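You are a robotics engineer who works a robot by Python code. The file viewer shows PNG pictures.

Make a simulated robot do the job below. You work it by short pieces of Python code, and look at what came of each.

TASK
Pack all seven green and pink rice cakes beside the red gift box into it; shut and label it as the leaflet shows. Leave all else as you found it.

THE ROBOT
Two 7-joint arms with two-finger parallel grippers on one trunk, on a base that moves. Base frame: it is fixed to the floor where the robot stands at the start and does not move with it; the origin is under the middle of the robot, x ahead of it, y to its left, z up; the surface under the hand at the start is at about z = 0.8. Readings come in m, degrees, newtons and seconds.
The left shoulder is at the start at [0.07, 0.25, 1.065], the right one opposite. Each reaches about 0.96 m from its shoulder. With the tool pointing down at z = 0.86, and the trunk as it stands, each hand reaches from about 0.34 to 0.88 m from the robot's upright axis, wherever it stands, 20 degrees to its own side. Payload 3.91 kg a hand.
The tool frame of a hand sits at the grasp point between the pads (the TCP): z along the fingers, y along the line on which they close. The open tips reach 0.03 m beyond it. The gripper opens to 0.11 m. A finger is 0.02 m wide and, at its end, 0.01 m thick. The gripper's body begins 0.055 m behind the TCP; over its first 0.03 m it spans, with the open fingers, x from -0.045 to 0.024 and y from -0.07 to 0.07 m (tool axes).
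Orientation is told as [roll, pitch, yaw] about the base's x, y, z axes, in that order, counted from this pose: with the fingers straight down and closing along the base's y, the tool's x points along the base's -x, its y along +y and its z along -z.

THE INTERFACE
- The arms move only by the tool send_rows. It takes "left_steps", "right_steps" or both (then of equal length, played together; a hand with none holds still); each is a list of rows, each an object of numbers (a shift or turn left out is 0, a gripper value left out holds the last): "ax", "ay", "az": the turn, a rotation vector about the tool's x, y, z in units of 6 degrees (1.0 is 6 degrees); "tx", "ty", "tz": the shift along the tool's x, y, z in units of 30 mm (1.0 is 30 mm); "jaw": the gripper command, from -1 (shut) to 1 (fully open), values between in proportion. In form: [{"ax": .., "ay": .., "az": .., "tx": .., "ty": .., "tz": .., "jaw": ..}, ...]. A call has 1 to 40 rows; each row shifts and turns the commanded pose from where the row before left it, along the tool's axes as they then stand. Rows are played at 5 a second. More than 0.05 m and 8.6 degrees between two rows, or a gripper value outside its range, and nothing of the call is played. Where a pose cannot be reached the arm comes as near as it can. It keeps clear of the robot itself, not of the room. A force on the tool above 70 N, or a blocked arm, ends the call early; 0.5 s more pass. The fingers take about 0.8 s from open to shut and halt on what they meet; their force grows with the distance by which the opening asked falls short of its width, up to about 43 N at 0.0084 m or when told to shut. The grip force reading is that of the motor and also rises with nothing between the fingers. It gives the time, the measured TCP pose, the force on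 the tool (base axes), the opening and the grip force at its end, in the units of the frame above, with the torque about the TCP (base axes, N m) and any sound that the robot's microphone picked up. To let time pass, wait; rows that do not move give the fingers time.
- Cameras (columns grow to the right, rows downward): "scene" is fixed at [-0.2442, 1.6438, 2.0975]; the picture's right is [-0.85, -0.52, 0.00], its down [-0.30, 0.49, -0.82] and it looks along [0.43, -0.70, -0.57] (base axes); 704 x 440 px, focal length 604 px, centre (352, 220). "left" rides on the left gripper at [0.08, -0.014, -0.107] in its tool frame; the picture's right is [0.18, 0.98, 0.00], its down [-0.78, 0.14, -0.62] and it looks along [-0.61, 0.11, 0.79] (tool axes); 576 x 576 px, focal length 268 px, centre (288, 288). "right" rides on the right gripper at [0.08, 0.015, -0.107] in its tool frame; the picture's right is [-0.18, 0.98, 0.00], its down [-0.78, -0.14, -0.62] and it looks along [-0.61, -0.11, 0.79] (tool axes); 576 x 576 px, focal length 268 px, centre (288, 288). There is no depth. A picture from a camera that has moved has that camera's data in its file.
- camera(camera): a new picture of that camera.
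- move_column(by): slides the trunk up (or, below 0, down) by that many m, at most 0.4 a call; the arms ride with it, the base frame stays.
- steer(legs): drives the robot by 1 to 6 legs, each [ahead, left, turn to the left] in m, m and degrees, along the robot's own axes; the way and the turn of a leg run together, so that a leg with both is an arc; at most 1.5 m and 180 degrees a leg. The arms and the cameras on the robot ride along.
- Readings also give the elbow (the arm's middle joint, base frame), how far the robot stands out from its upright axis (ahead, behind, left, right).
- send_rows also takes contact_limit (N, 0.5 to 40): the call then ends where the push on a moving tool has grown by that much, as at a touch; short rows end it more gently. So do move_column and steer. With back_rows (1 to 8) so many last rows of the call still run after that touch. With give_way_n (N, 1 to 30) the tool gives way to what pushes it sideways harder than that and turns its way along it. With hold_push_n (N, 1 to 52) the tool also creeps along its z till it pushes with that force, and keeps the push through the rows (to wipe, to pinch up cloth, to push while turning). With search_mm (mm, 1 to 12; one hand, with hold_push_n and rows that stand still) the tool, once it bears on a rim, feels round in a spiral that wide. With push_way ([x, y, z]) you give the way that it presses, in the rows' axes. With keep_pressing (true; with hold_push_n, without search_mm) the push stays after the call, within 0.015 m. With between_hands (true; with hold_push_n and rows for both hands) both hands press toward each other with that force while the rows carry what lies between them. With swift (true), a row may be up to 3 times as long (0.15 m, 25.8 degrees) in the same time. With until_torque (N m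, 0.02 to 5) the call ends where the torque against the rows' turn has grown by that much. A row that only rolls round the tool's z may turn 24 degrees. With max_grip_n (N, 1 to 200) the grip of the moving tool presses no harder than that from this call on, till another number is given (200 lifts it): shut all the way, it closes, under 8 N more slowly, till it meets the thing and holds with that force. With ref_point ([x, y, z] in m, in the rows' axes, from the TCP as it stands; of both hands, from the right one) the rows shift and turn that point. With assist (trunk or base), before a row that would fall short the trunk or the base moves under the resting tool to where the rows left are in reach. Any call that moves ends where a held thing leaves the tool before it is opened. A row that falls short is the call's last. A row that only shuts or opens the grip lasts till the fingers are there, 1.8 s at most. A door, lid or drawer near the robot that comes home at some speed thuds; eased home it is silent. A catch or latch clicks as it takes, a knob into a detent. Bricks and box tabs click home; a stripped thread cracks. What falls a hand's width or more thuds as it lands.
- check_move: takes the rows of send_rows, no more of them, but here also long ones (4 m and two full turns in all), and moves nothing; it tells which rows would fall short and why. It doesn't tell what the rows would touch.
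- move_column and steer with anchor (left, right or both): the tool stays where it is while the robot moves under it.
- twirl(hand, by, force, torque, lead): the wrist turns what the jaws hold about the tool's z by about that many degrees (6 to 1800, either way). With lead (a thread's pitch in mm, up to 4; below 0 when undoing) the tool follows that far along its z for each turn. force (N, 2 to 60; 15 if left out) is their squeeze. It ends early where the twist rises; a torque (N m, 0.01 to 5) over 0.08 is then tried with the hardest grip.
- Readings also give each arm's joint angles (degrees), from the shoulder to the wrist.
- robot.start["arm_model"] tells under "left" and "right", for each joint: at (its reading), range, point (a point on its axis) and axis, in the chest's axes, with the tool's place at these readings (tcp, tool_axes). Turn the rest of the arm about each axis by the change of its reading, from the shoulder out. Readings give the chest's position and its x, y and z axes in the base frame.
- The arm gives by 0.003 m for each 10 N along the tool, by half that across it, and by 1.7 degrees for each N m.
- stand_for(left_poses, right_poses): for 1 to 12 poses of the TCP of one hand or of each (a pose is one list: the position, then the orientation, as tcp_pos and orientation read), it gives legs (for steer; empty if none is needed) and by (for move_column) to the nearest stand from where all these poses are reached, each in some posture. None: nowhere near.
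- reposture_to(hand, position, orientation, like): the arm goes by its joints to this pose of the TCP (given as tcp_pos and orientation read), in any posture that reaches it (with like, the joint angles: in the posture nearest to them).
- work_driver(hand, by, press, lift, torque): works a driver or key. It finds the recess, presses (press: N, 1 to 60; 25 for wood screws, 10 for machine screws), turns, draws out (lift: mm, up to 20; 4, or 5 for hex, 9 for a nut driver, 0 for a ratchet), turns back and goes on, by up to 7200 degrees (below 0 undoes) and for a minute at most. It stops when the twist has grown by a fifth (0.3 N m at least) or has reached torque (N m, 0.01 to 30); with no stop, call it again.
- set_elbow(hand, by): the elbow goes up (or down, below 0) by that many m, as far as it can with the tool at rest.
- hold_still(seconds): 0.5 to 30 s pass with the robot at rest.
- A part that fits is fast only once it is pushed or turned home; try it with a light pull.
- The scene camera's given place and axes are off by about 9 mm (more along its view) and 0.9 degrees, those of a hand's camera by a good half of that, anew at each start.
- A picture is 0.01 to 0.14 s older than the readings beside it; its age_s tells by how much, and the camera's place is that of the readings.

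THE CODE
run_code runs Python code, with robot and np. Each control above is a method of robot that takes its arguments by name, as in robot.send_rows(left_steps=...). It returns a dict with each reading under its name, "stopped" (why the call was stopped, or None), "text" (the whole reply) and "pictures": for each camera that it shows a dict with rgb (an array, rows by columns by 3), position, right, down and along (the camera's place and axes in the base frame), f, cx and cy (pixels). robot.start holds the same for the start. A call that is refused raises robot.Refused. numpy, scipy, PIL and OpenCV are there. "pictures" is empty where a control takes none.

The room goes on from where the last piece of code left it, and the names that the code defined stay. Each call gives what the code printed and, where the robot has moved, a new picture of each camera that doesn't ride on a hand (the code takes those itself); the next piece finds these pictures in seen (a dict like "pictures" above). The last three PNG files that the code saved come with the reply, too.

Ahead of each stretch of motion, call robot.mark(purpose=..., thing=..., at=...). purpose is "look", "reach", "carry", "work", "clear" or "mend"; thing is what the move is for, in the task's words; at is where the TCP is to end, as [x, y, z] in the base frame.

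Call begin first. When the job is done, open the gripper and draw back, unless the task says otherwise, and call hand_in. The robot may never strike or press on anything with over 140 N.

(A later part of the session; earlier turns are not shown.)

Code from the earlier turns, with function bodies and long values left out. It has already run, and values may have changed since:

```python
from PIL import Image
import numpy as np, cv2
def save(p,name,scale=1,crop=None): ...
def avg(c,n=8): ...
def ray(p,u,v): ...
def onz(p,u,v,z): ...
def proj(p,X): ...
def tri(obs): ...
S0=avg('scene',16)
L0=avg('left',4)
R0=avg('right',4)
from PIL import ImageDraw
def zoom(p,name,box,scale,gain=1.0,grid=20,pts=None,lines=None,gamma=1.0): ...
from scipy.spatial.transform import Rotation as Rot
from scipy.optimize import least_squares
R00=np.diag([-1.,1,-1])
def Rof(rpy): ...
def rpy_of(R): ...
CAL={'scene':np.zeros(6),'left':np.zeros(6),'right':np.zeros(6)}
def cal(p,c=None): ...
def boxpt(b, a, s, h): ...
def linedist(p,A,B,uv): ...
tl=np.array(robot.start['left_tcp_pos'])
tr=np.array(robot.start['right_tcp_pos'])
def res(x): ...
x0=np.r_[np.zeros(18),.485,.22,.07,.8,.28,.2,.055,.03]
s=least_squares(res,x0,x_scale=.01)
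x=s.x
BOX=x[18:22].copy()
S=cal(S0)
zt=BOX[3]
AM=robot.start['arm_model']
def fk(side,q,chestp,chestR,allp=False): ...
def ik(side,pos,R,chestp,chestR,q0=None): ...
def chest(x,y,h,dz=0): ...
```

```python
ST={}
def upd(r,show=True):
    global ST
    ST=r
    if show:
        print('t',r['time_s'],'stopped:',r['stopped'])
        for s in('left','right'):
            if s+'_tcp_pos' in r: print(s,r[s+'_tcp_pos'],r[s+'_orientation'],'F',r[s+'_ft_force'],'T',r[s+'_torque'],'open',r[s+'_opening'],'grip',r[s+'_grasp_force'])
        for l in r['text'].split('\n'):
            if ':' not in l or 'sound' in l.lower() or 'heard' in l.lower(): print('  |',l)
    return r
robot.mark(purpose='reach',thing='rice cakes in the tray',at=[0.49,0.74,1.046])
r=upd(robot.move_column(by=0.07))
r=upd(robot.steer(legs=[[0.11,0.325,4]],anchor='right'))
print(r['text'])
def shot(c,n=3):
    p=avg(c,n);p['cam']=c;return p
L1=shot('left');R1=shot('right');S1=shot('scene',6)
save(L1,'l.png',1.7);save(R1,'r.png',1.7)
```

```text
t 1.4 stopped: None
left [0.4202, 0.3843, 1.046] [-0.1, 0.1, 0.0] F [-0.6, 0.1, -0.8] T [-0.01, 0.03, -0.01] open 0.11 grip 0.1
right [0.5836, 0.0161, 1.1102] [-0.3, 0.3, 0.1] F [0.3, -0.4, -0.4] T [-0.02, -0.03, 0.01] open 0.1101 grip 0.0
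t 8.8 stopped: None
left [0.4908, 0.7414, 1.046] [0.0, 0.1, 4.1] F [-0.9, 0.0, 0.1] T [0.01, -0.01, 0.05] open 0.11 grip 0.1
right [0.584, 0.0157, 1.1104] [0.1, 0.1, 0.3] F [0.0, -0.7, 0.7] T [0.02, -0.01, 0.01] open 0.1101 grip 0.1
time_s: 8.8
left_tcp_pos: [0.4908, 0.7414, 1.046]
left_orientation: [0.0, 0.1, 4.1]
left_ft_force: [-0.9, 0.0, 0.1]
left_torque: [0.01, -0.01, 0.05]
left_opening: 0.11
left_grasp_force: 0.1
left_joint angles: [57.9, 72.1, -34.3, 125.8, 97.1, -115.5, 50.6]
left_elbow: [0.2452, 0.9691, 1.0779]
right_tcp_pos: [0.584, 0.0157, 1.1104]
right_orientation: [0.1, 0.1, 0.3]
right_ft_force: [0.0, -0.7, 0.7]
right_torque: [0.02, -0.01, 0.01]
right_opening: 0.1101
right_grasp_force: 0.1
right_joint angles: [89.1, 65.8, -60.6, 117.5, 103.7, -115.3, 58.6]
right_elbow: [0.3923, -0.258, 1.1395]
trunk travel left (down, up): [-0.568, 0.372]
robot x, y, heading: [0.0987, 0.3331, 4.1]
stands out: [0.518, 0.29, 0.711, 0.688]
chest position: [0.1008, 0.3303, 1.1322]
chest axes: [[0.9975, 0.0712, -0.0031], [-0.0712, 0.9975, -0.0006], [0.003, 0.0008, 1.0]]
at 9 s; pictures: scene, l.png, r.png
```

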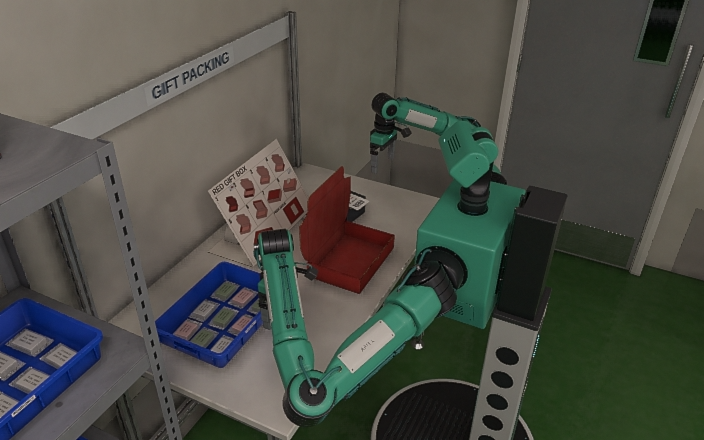

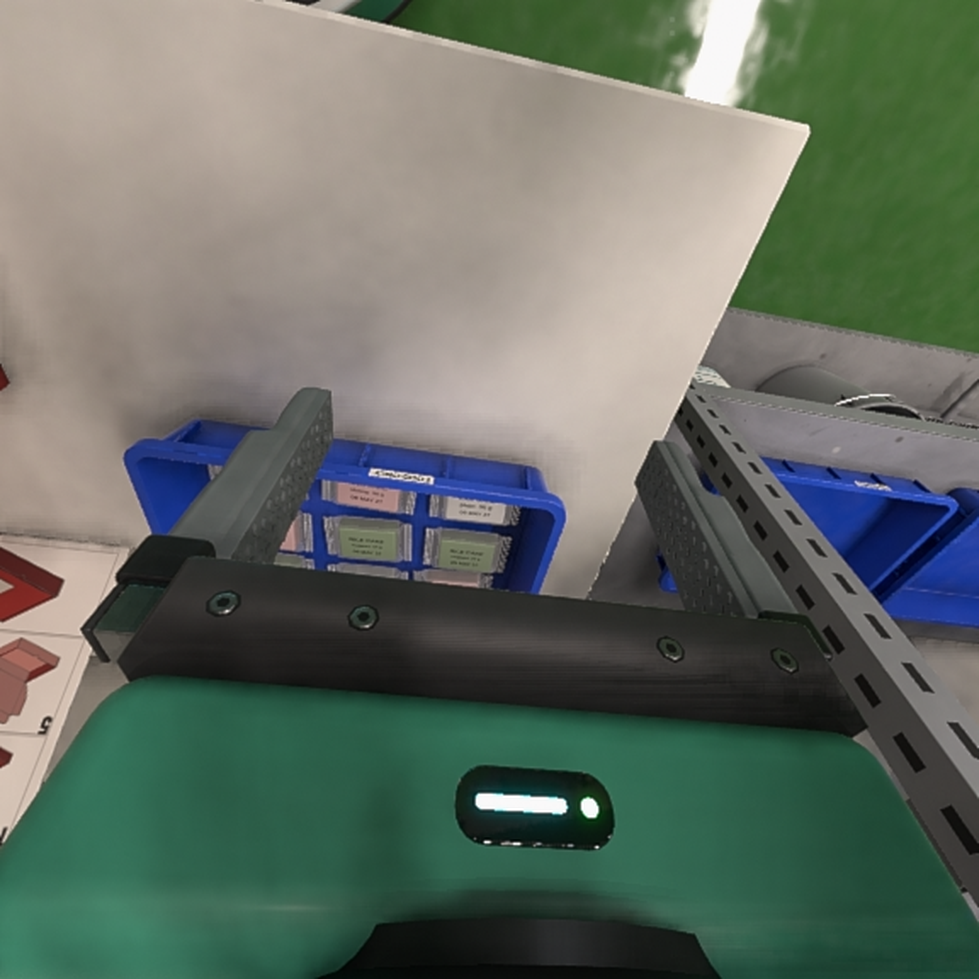

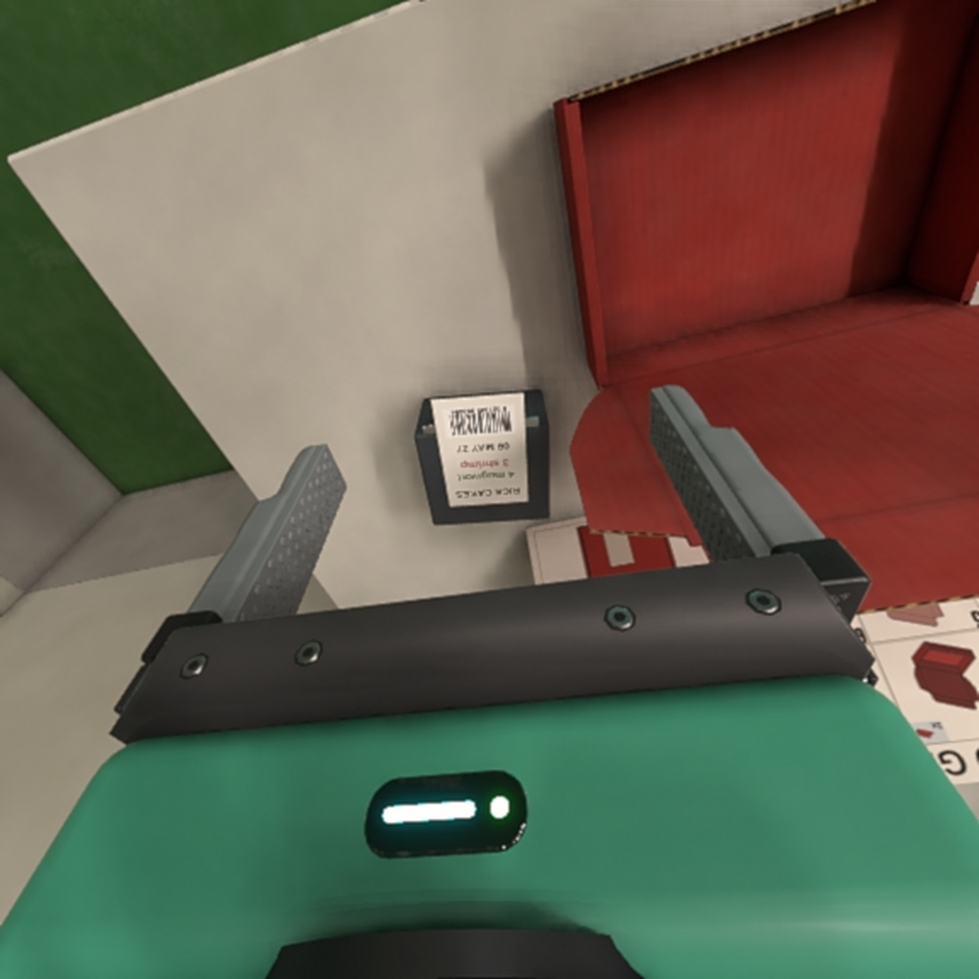

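```python
from scipy.spatial.transform import Slerp
from scipy.interpolate import PchipInterpolator
def pose(s): return np.array(ST[s+'_tcp_pos']),Rof(ST[s+'_orientation'])
def jaw(w): return float(np.clip(w/0.11*2-1,-1,1))
def to_rows(p0,R0_,poses):
    rows=[];p,R=p0,R0_
    for (pp,RR,j) in poses:
        t=R.T@(pp-p)/0.03;a=np.degrees(Rot.from_matrix(R.T@RR).as_rotvec())/6
        d=dict(tx=float(t[0]),ty=float(t[1]),tz=float(t[2]),ax=float(a[0]),ay=float(a[1]),az=float(a[2]))
        if j is not None: d['jaw']=float(j)
        rows.append(d);p,R=pp,RR
    return rows
def path(s,wps,v=0.04,w=7.5,n=None,start=None,ease=True):
    # wps: (pos, rpy or R, opening or None); smooth path through them
    p0,R0_=pose(s) if start is None else start
    Ps=[p0];Rs=[R0_];Js=[None]
    for q in wps:
        Ps.append(np.array(q[0],float));Rs.append(Rs[-1] if q[1] is None else (np.array(q[1]) if np.ndim(q[1])==2 else Rof(q[1])));Js.append(q[2] if len(q)>2 else None)
    sp=[q[3] if len(q)>3 else 1 for q in wps]
    seg=[max(np.linalg.norm(Ps[i+1]-Ps[i])/v,np.degrees(Rot.from_matrix(Rs[i].T@Rs[i+1]).magnitude())/w,0.2)/sp[i] for i in range(len(wps))]
    T=np.r_[0,np.cumsum(seg)];f=PchipInterpolator(T,np.array(Ps)) if len(T)>2 else (lambda t:Ps[0]+(Ps[1]-Ps[0])*t/T[-1])
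    sl=Slerp(T,Rot.from_matrix(Rs))
    N=n or int(np.ceil(T[-1]+(1.5 if ease else 0)))
    while True:
        wt=np.ones(N)
        if ease and N>=3: wt[0]=.5;wt[-1]=.35;wt[-2]=min(wt[-2],.75)
        ts=np.minimum(np.cumsum(wt)/wt.sum()*T[-1],T[-1])
        out=[]
        for t in ts:
            k=min(np.searchsorted(T,t-1e-9),len(T)-1)
            jj=[J for J in Js[1:k+1] if J is not None]
            out.append((np.array(f(t)),sl(t).as_matrix(),jaw(jj[-1]) if jj else None))
        rows=to_rows(p0,R0_,out)
        if all(np.linalg.norm([d['tx'],d['ty'],d['tz']])*.03<.0495 and np.linalg.norm([d['ax'],d['ay'],d['az']])*6<8.5 for d in rows): return rows
        N+=1
def go(left=None,right=None,v=0.04,w=7.5,check=False,ease=True,**kw):
    a={}
    if left is not None: a['left_steps']=path('left',left,v,w,ease=ease)
    if right is not None: a['right_steps']=path('right',right,v,w,ease=ease)
    if len(a)==2:
        n=max(len(x) for x in a.values())
        a['left_steps']=path('left',left,v,w,n,ease=ease);a['right_steps']=path('right',right,v,w,n,ease=ease)
    if check: 
        print(robot.check_move(**a)['text']);return
    return upd(robot.send_rows(**a,**kw))
robot.mark(purpose='reach',thing='green rice cake',at=[0.70,0.58,0.835])
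go(left=[((0.68,0.63,1.03),(0,0,-45),0.065)])
L2=shot('left');save(L2,'l.png',2)
```

```text
t 11.0 stopped: None
left [0.6788, 0.6294, 1.0311] [0.2, 0.2, -45.0] F [0.6, 0.3, 0.2] T [-0.02, -0.02, -0.01] open 0.0646 grip 0.0
right [0.5835, 0.0154, 1.1106] [0.1, 0.0, 0.3] F [0.5, -0.2, -0.3] T [0.01, 0.02, 0.02] open 0.1101 grip 0.0
at 11 s; pictures: scene, l.png
```

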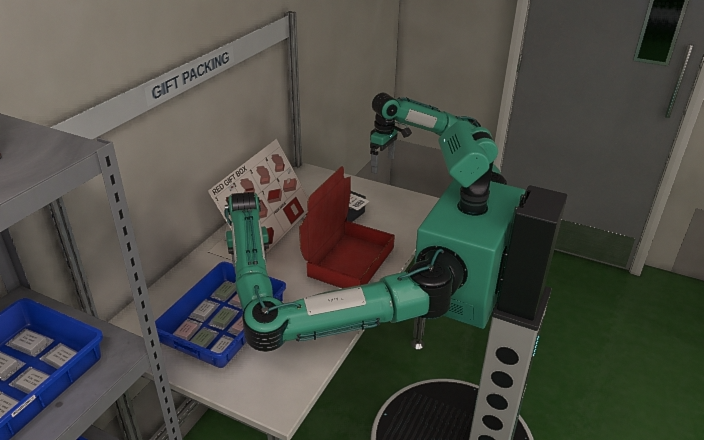

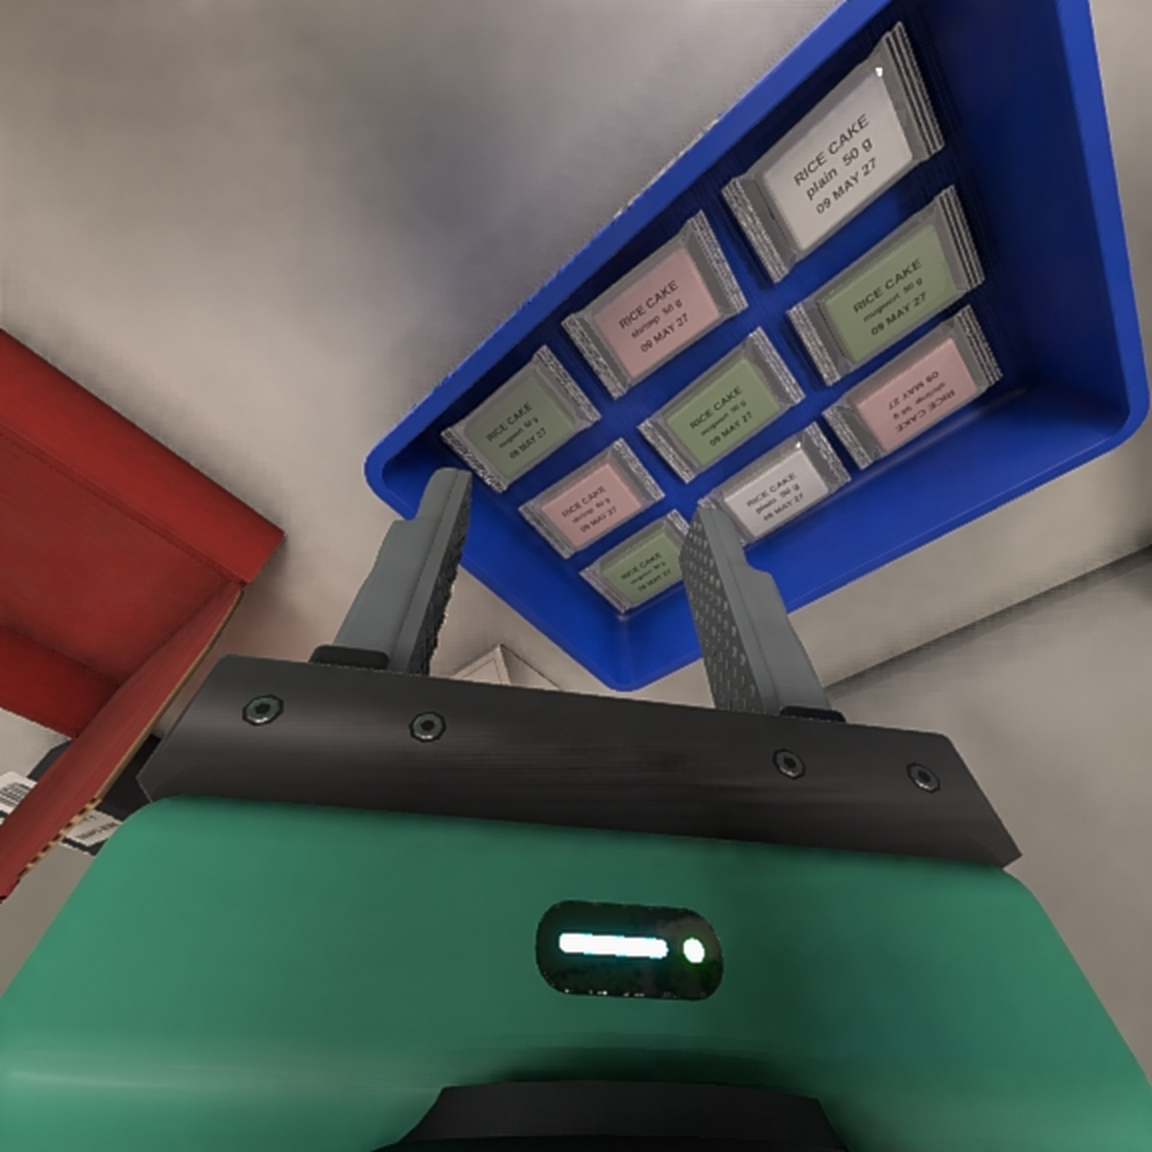

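```python
def ortho(p,z,xr,yr,res=0.0003,gain=1.0,name=None,grid=0.02,marks=None,polys=None):
    # top view: up = +x, left = +y
    xs=np.arange(xr[1],xr[0],-res);ys=np.arange(yr[1],yr[0],-res)
    X,Y=np.meshgrid(xs,ys,indexing='ij');uv=proj(cal(p),np.stack([X,Y,np.full_like(X,z)],-1))
    a=cv2.remap(p['rgb'],(uv[...,0]-.5).astype(np.float32),(uv[...,1]-.5).astype(np.float32),cv2.INTER_CUBIC)
    a=np.clip(a.astype(float)*gain,0,255).astype(np.uint8)
    if name:
        im=Image.fromarray(a);d=ImageDraw.Draw(im);f=lambda x,y:((yr[1]-y)/res,(xr[1]-x)/res)
        for x in np.arange(np.ceil(xr[0]/grid)*grid,xr[1],grid):
            d.text((2,f(x,0)[1]-5),'%.2f'%x,fill=(255,255,0))
            for y in np.arange(np.ceil(yr[0]/grid)*grid,yr[1],grid):
                u,v=f(x,y);d.line([(u-2,v),(u+2,v)],fill=(255,255,0));d.line([(u,v-2),(u,v+2)],fill=(255,255,0))
        for y in np.arange(np.ceil(yr[0]/grid)*grid,yr[1],grid): d.text((f(0,y)[0]-10,2),'%.2f'%y,fill=(255,255,0))
        for m in (marks or []):
            u,v=f(m[0],m[1]);d.ellipse([u-4,v-4,u+4,v+4],outline=(255,0,0))
        for pl in (polys or []): d.line([f(m[0],m[1]) for m in list(pl)+[pl[0]]],fill=(0,255,255))
        im.save(name)
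    return a
ortho(L2,0.822,(0.62,0.92),(0.48,0.86),name='o.png',gain=1.4)
# pack corner heights from three views
print(tri([(cal(L2),879/2,68/2),(cal(L1),505/1.7,525/1.7)]))
zoom(L2,'l.png',(270,0,520,250),4.5,1.4)
zoom(L1,'l1.png',(120,240,340,360),5,1.4)
```

```text
(array([0.6508, 0.7868, 0.8709]), [array([ 9.4, -4.8]), array([-3.5, -2.3])])
at 11 s; pictures: o.png, l.png, l1.png
```

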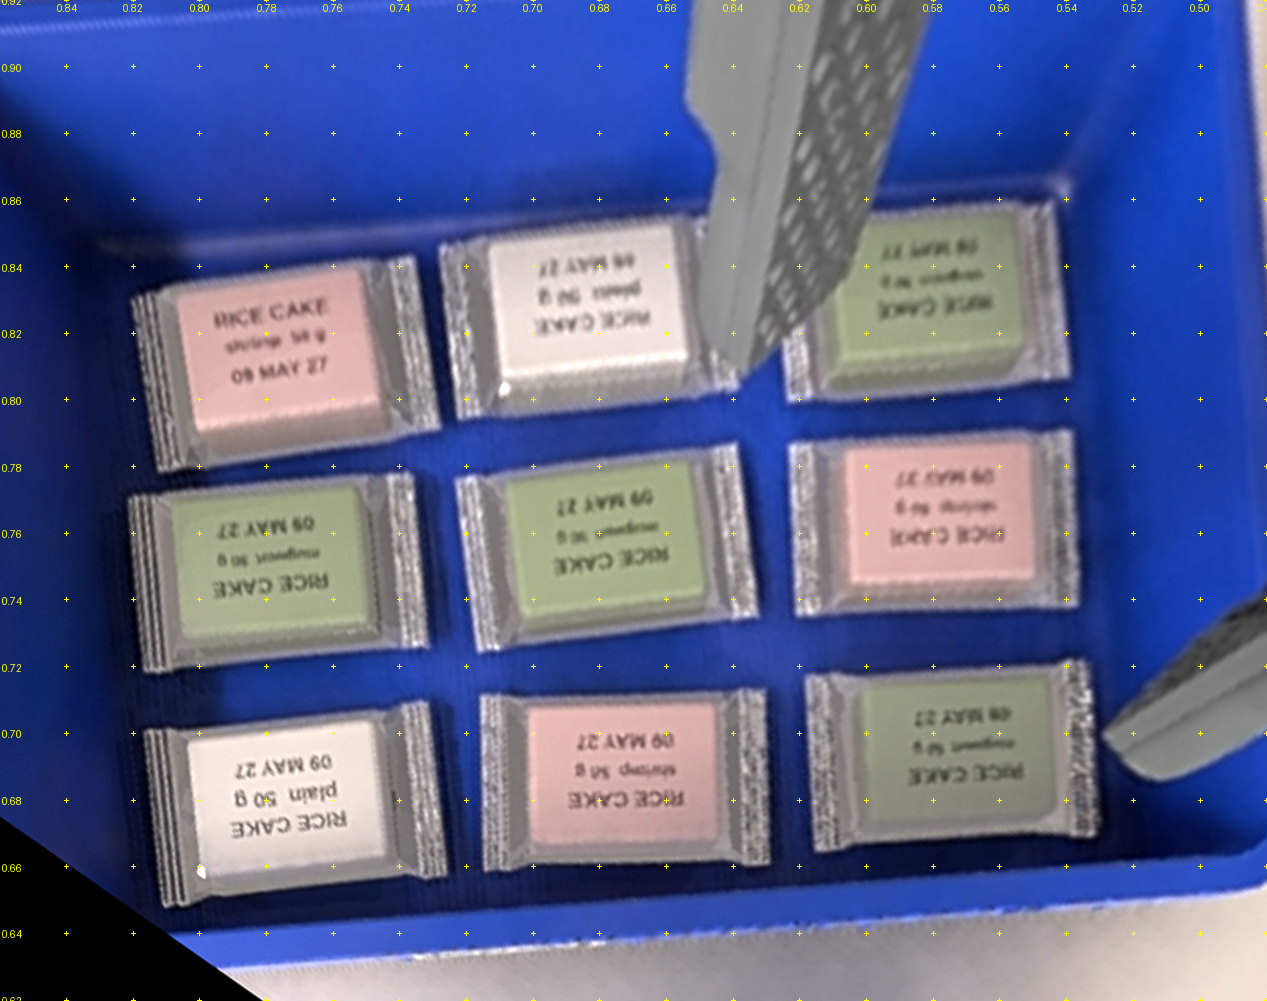

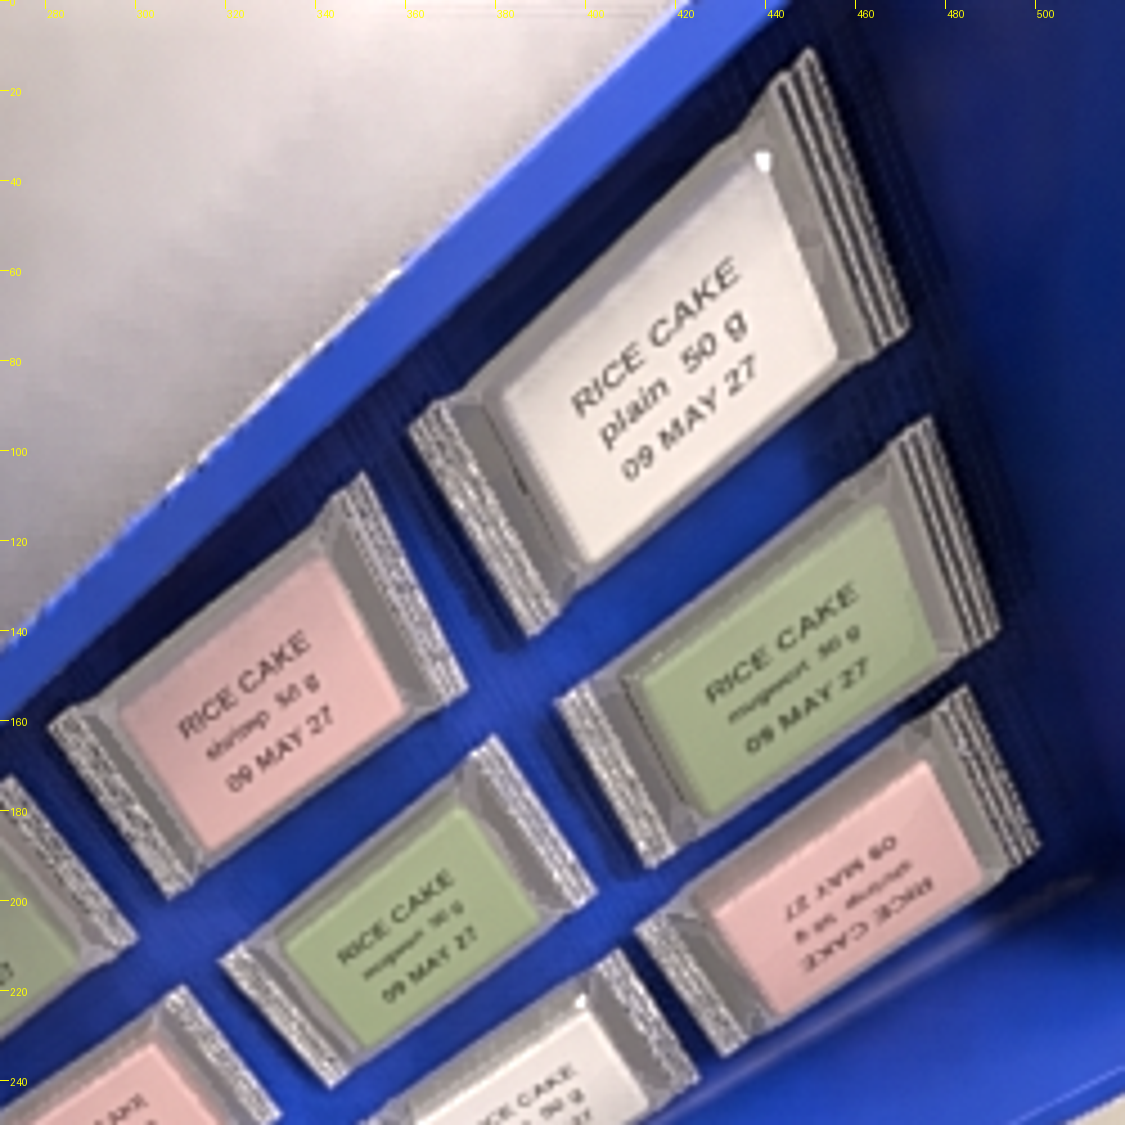

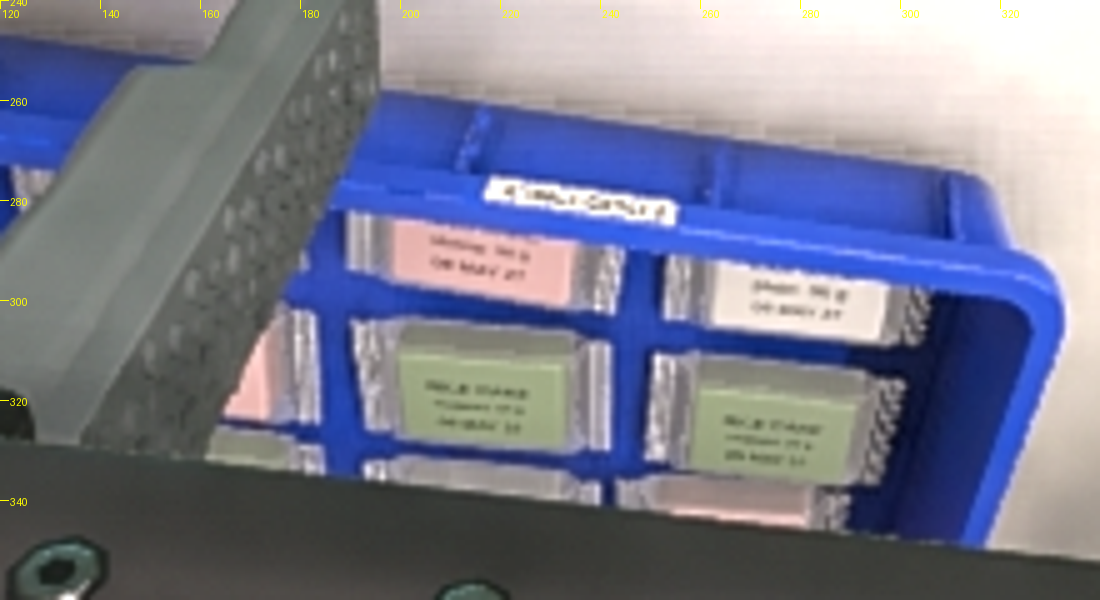

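```python
robot.mark(purpose='reach',thing='pink rice cake',at=[0.763,0.579,0.835])
go(left=[((0.763,0.582,0.925),(0,0,-87.5),0.06)])
L3=shot('left');save(L3,'l.png',2)
ortho(L3,0.822,(0.62,0.92),(0.48,0.86),name='o.png',gain=1.4);
```

```text
t 13.7 stopped: None
left [0.7627, 0.5815, 0.9243] [-0.1, -0.3, -87.4] F [0.0, 0.2, -0.6] T [-0.02, -0.03, -0.02] open 0.06 grip 0.0
right [0.5837, 0.015, 1.1105] [0.1, 0.0, 0.3] F [0.9, 0.2, 0.1] T [0.01, -0.02, 0.0] open 0.1101 grip 0.1
at 14 s; pictures: scene, l.png, o.png
```

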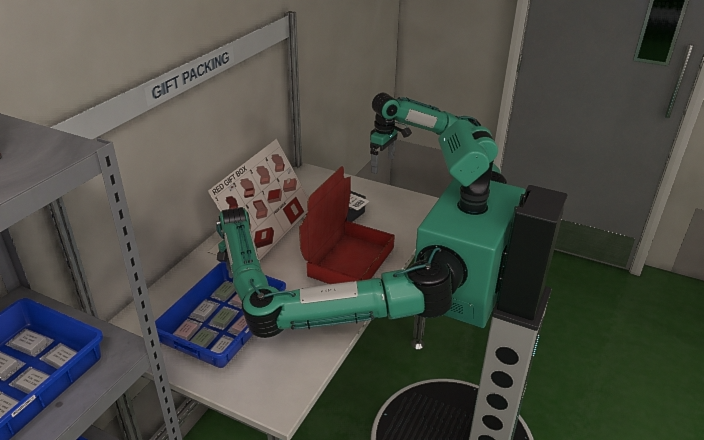

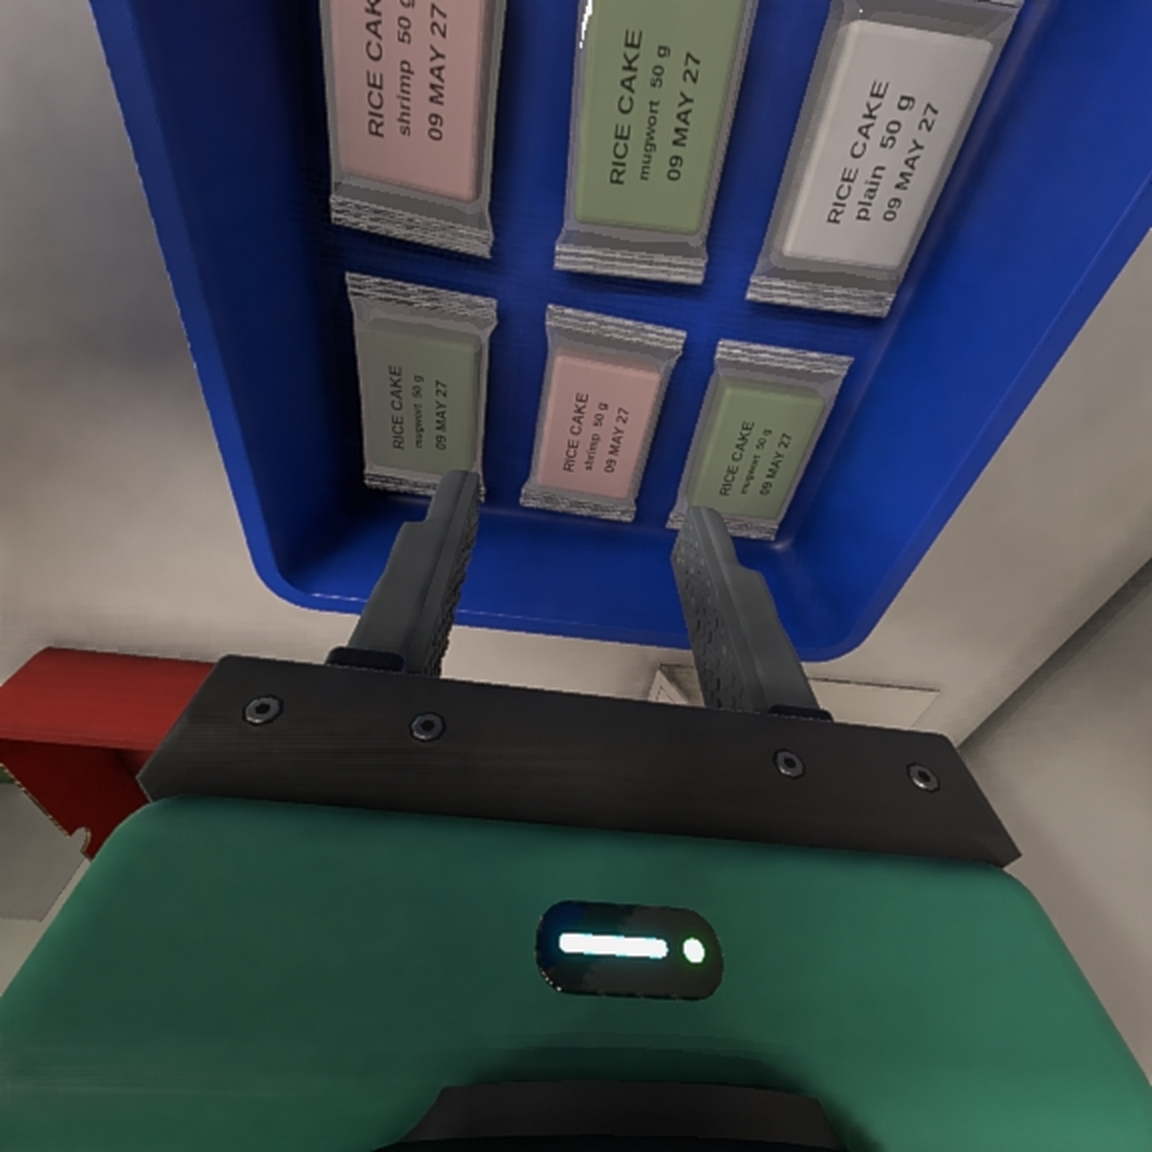

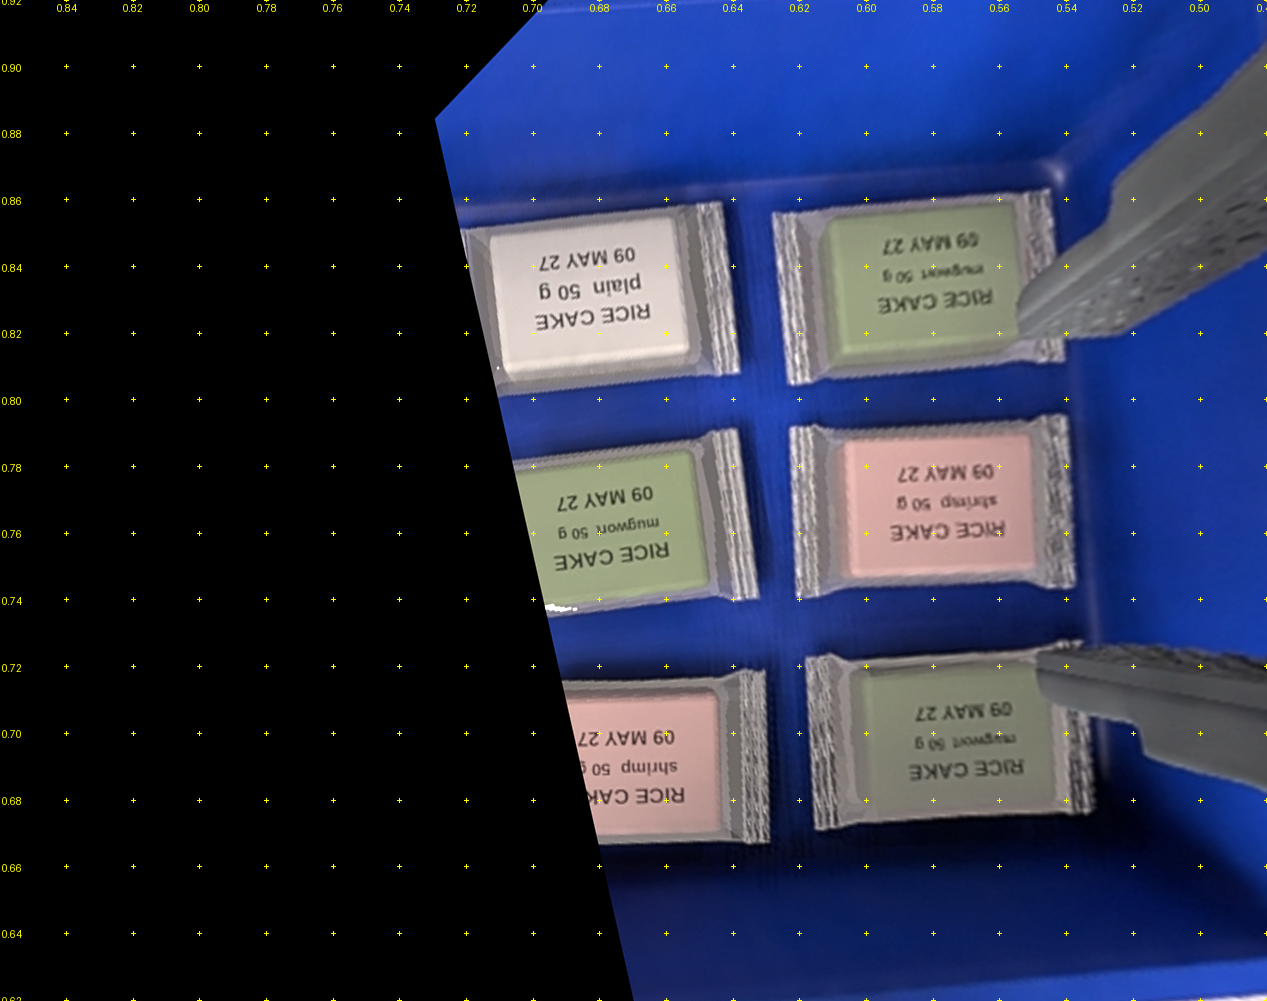

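```python
PK=dict(p1=(0.7685,0.5777,2.3),g2=(0.6965,0.5730,2.7),g1=(0.8360,0.5822,4.3),p2=(0.6893,0.6728,1.3),g3=(0.7600,0.6785,7.0),g4=(0.7524,0.7784,5.3),p3=(0.8163,0.7766,8.3))
S=cal(S1)
def toB(X):
    c,sn=np.cos(BOX[2]),np.sin(BOX[2]);d=np.array(X)-[BOX[0],BOX[1],BOX[3]]
    return np.array([c*d[0]+sn*d[1],-sn*d[0]+c*d[1],d[2]])
def onplane(p,u,v,P0,n):
    o,d=ray(p,u,v);return o+d*((P0-o)@n)/(d@n)
eS=np.array([-np.sin(BOX[2]),np.cos(BOX[2]),0]);eA=np.array([np.cos(BOX[2]),np.sin(BOX[2]),0]);eZ=np.array([0,0,1.])
for uv,s_ in(((307.5,211.5),.128),((344,178),-.128)): print(toB(onplane(S,*uv,boxpt(BOX,0,s_,0),eS)))
print(toB(tri([(S,350.5,176.7),(cal(R1),588/1.7,529/1.7)])[0]))
ZG=0.8385
robot.mark(purpose='reach',thing='pink rice cake',at=[0.7685,0.5777,ZG])
x,y,a=PK['p1']
go(left=[((x,y,0.885),(0,0,a-90),0.058),((x,y,ZG),None,0.058,0.6)],v=0.03)
r=upd(robot.send_rows(left_steps=[dict(jaw=-1)],max_grip_n=10))
L4=shot('left',1);save(L4,'l.png',1.5)
```

```text
[0.1917 0.128  0.2546]
[ 0.1956 -0.128   0.2412]
[ 0.1945 -0.1763  0.2215]
t 15.2 stopped: None
left [0.7692, 0.5778, 0.8404] [0.0, 0.0, -87.8] F [-0.1, 0.3, -0.3] T [0.02, 0.0, 0.03] open 0.0584 grip 0.1
right [0.5837, 0.015, 1.1106] [0.1, 0.0, 0.3] F [-0.3, -0.1, 0.2] T [-0.01, 0.01, 0.02] open 0.1101 grip 0.2
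t 16.0 stopped: None
left [0.7692, 0.578, 0.8405] [0.0, 0.1, -87.8] F [0.5, 0.7, -0.2] T [-0.01, 0.02, -0.02] open 0.0534 grip 7.1
right [0.5837, 0.0149, 1.1104] [0.1, 0.0, 0.3] F [0.6, 0.2, 0.5] T [-0.02, 0.03, -0.04] open 0.1101 grip 0.1
at 16 s; pictures: scene, l.png
```

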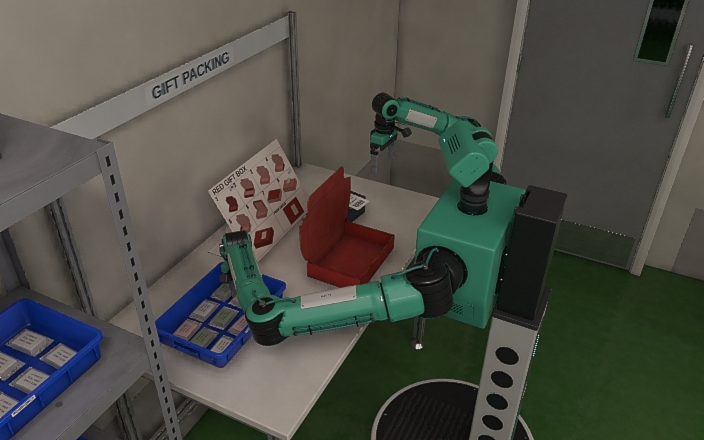

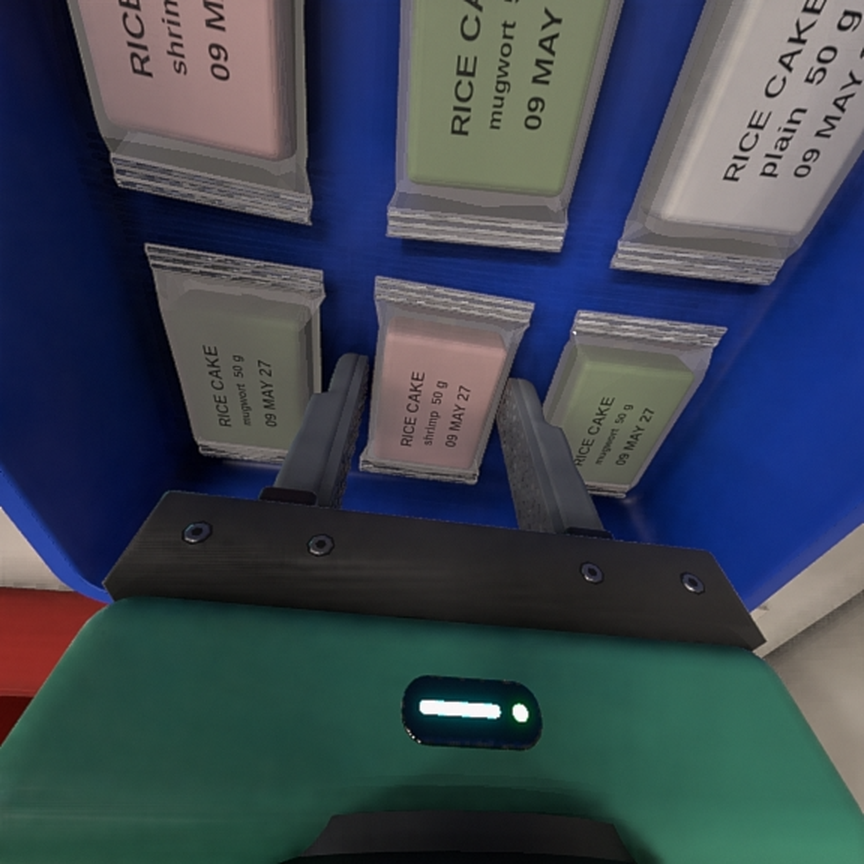

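```python
r=upd(robot.send_rows(left_steps=[dict(),dict()]))
L4=shot('left',1);save(L4,'l.png',1.5)
```

```text
t 16.5 stopped: None
left [0.7691, 0.578, 0.8405] [0.0, 0.1, -87.8] F [0.7, -0.6, -0.5] T [0.01, 0.0, -0.04] open 0.0534 grip 6.8
right [0.5837, 0.0149, 1.1104] [0.1, 0.0, 0.3] F [-0.6, 0.1, -0.7] T [0.01, 0.01, 0.01] open 0.1101 grip 0.0
at 17 s; pictures: scene, l.png
```

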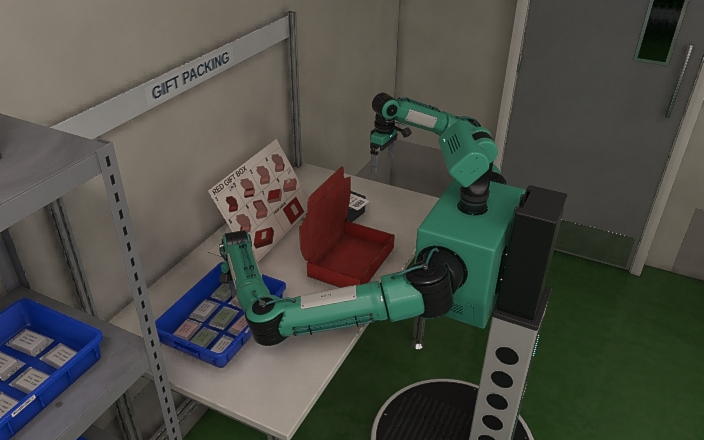

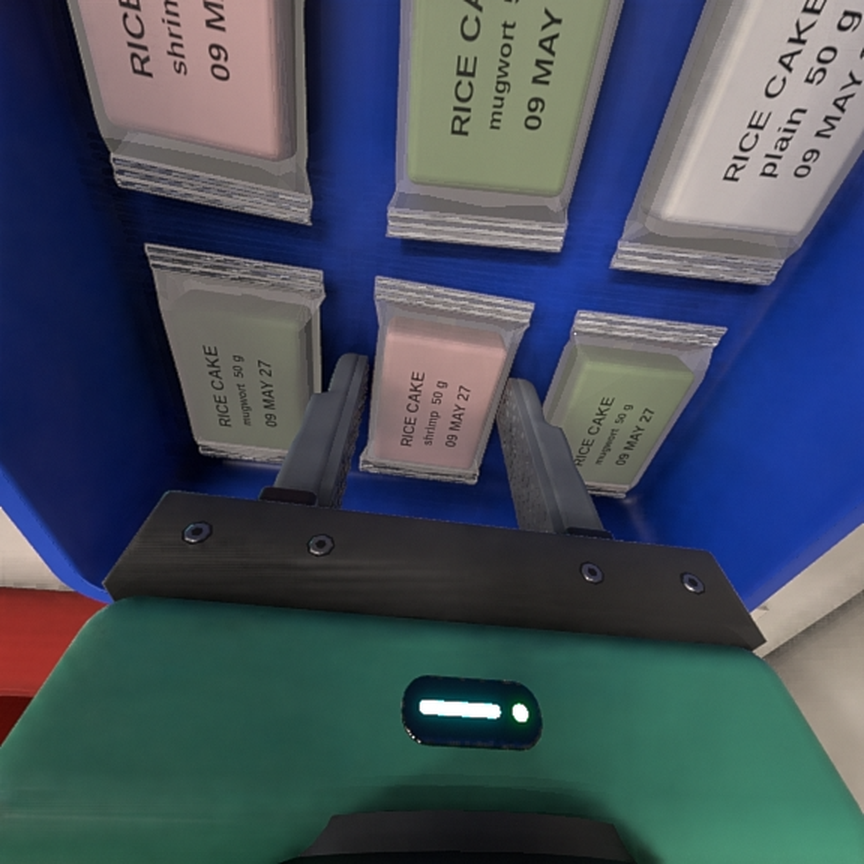

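```python
BY=np.degrees(BOX[2])
def B(a,s,z): 
    X=boxpt(BOX,a,s,0);X[2]=z;return X
tgt=B(0.054,-0.048,0.8415)
robot.mark(purpose='carry',thing='pink rice cake',at=list(map(float,tgt)))
p,_=pose('left')
go(left=[((p[0],p[1],0.885),None,None,0.7),((p[0]-0.02,p[1]-0.005,0.925),None),((0.60,0.50,0.935),(0,0,BY-90)),((0.545,0.33,0.93),None),(B(0.054,-0.048,0.912),None)],
   right=[((0.584,-0.035,1.11),(0,0,BY),0.035)])
L5=shot('left');R5=shot('right');save(L5,'l.png',1.7);save(R5,'r.png',1.7)
```

```text
t 18.4 stopped: stopped in row 8 (left hand): the held thing left the tool; the commanded pose is now the measured one
left [0.6584, 0.5384, 0.9315] [0.4, 0.2, -86.6] F [0.6, 0.3, 0.2] T [-0.02, 0.0, 0.01] open 0.037 grip 0.0
right [0.585, -0.0014, 1.109] [0.0, 0.3, 1.5] F [0.0, 0.7, 1.2] T [0.0, 0.01, 0.04] open 0.0352 grip 0.0
at 19 s; pictures: scene, l.png, r.png
```

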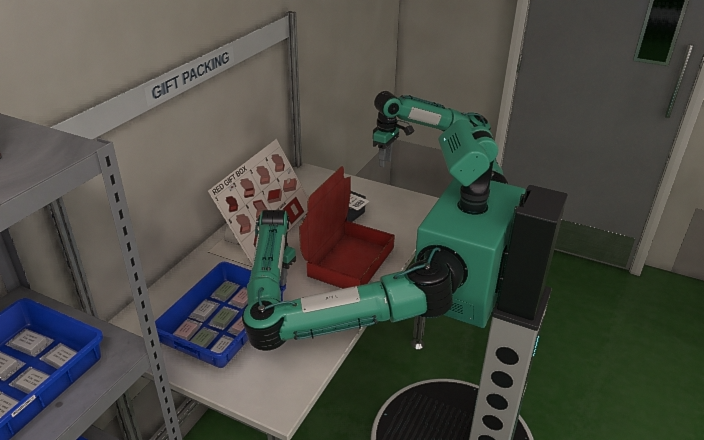

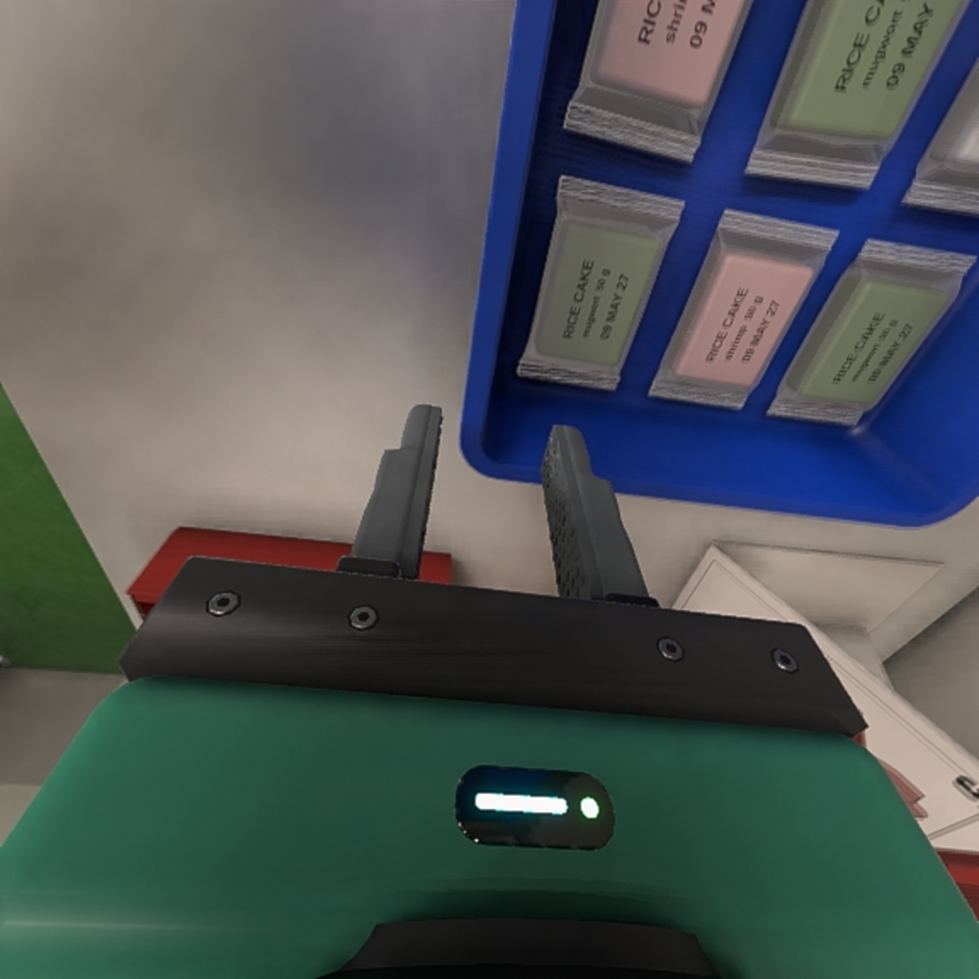

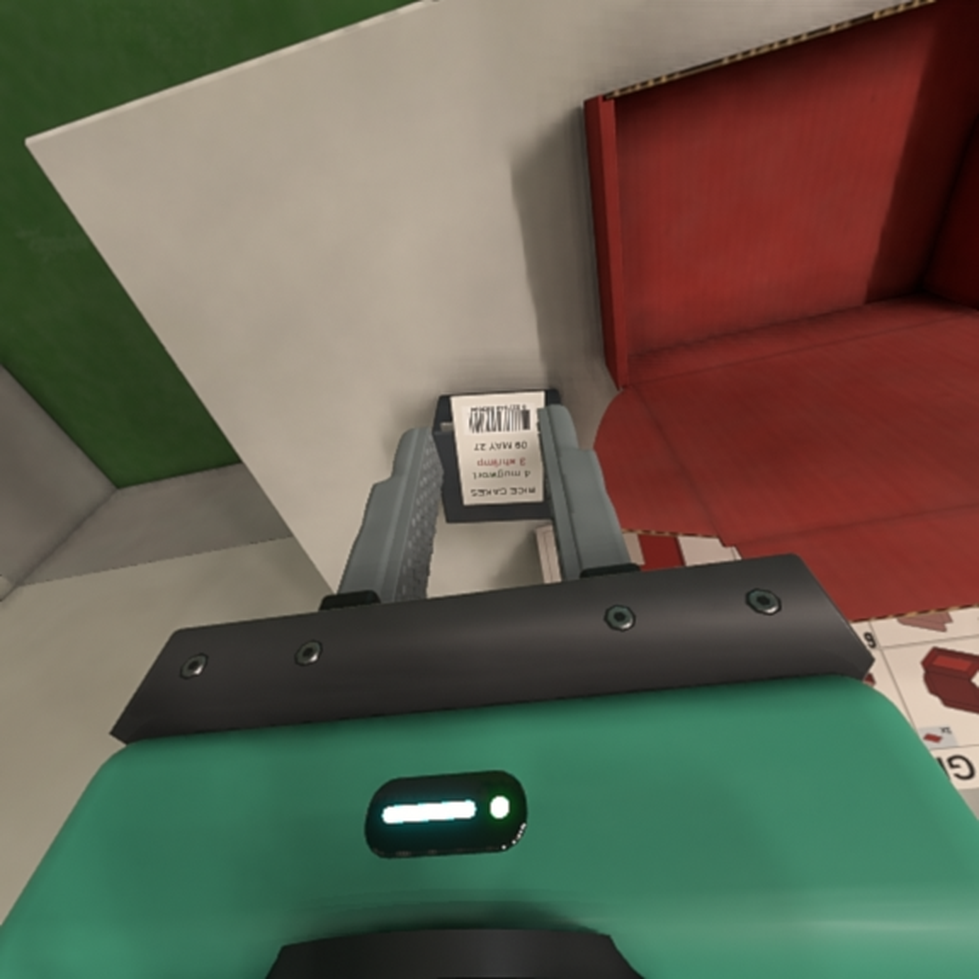

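```python
ims=[ortho(p,0.820,(0.66,0.88),(0.51,0.67),res=0.00033,gain=1.6) for p in (L3,L4,L5)]
save(np.hstack(ims),'o.png')
zoom(L4,'l.png',(180,160,420,360),5,1.7)
# height of the print on the neighbours, by plane sweep
def patch(p,z,c,h=0.016):
    g=cv2.cvtColor(ortho(p,z,(c[0]-h,c[0]+h),(c[1]-0.02,c[1]+0.02),res=0.0002),cv2.COLOR_RGB2GRAY).astype(np.float32)
    return cv2.GaussianBlur(g,(0,0),2.5)-cv2.GaussianBlur(g,(0,0),12)
for k in('g2','p1','g1'):
  for z in(0.812,0.816,0.820,0.824,0.828):
    a=patch(L3,z,PK[k]);out=[]
    for p in(L2,L4,L5):
        g=cv2.cvtColor(ortho(p,z,(PK[k][0]-.024,PK[k][0]+.024),(PK[k][1]-.028,PK[k][1]+.028),res=0.0002),cv2.COLOR_RGB2GRAY).astype(np.float32)
        g=cv2.GaussianBlur(g,(0,0),2.5)-cv2.GaussianBlur(g,(0,0),12)
        m=cv2.matchTemplate(g,a,cv2.TM_CCOEFF_NORMED);_,mx,_,l=cv2.minMaxLoc(m)
        out.append((round(-(l[1]-40)*.2,1),round(-(l[0]-40)*.2,1),round(mx,2)))
    print(k,z,out)
```

```text
g2 0.812 [(3.6, 1.4, 0.93), (-1.8, -3.2, 0.9), (4.0, 3.0, 0.98)]
g2 0.816 [(1.6, 1.0, 0.94), (-1.2, -2.2, 0.94), (2.0, 2.0, 0.98)]
g2 0.82 [(-0.4, 0.6, 0.94), (-0.4, -1.0, 0.97), (0.0, 1.2, 0.98)]
g2 0.824 [(-2.4, 0.0, 0.94), (0.4, 0.2, 0.97), (-2.0, 0.2, 0.98)]
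g2 0.828 [(-4.4, -0.4, 0.94), (1.4, 1.2, 0.89), (-4.0, -0.6, 0.98)]
p1 0.812 [(2.4, 1.4, 0.9), (-1.2, -3.6, 0.88), (4.8, 2.4, 0.92)]
p1 0.816 [(0.8, 1.0, 0.9), (-1.4, -2.6, 0.93), (2.8, 1.4, 0.92)]
p1 0.82 [(-0.6, 0.6, 0.91), (-1.4, -1.6, 0.96), (0.8, 0.6, 0.93)]
p1 0.824 [(-2.2, 0.2, 0.91), (-1.6, -0.4, 0.97), (-1.2, -0.2, 0.92)]
p1 0.828 [(-3.8, -0.2, 0.9), (-1.6, 0.6, 0.95), (-3.2, -1.2, 0.91)]
g1 0.812 [(1.0, 1.2, 0.84), (3.2, -2.6, 0.86), (4.8, 3.0, 0.9)]
g1 0.816 [(0.0, 0.8, 0.85), (2.2, -1.8, 0.9), (2.8, 2.2, 0.91)]
g1 0.82 [(-1.2, 0.6, 0.87), (1.2, -0.8, 0.94), (0.8, 1.2, 0.92)]
g1 0.824 [(-2.2, 0.2, 0.88), (0.2, 0.2, 0.94), (-1.2, 0.4, 0.92)]
g1 0.828 [(-3.4, -0.2, 0.88), (-1.0, 1.2, 0.91), (-3.0, -0.6, 0.92)]
at 19 s; pictures: o.png, l.png
```

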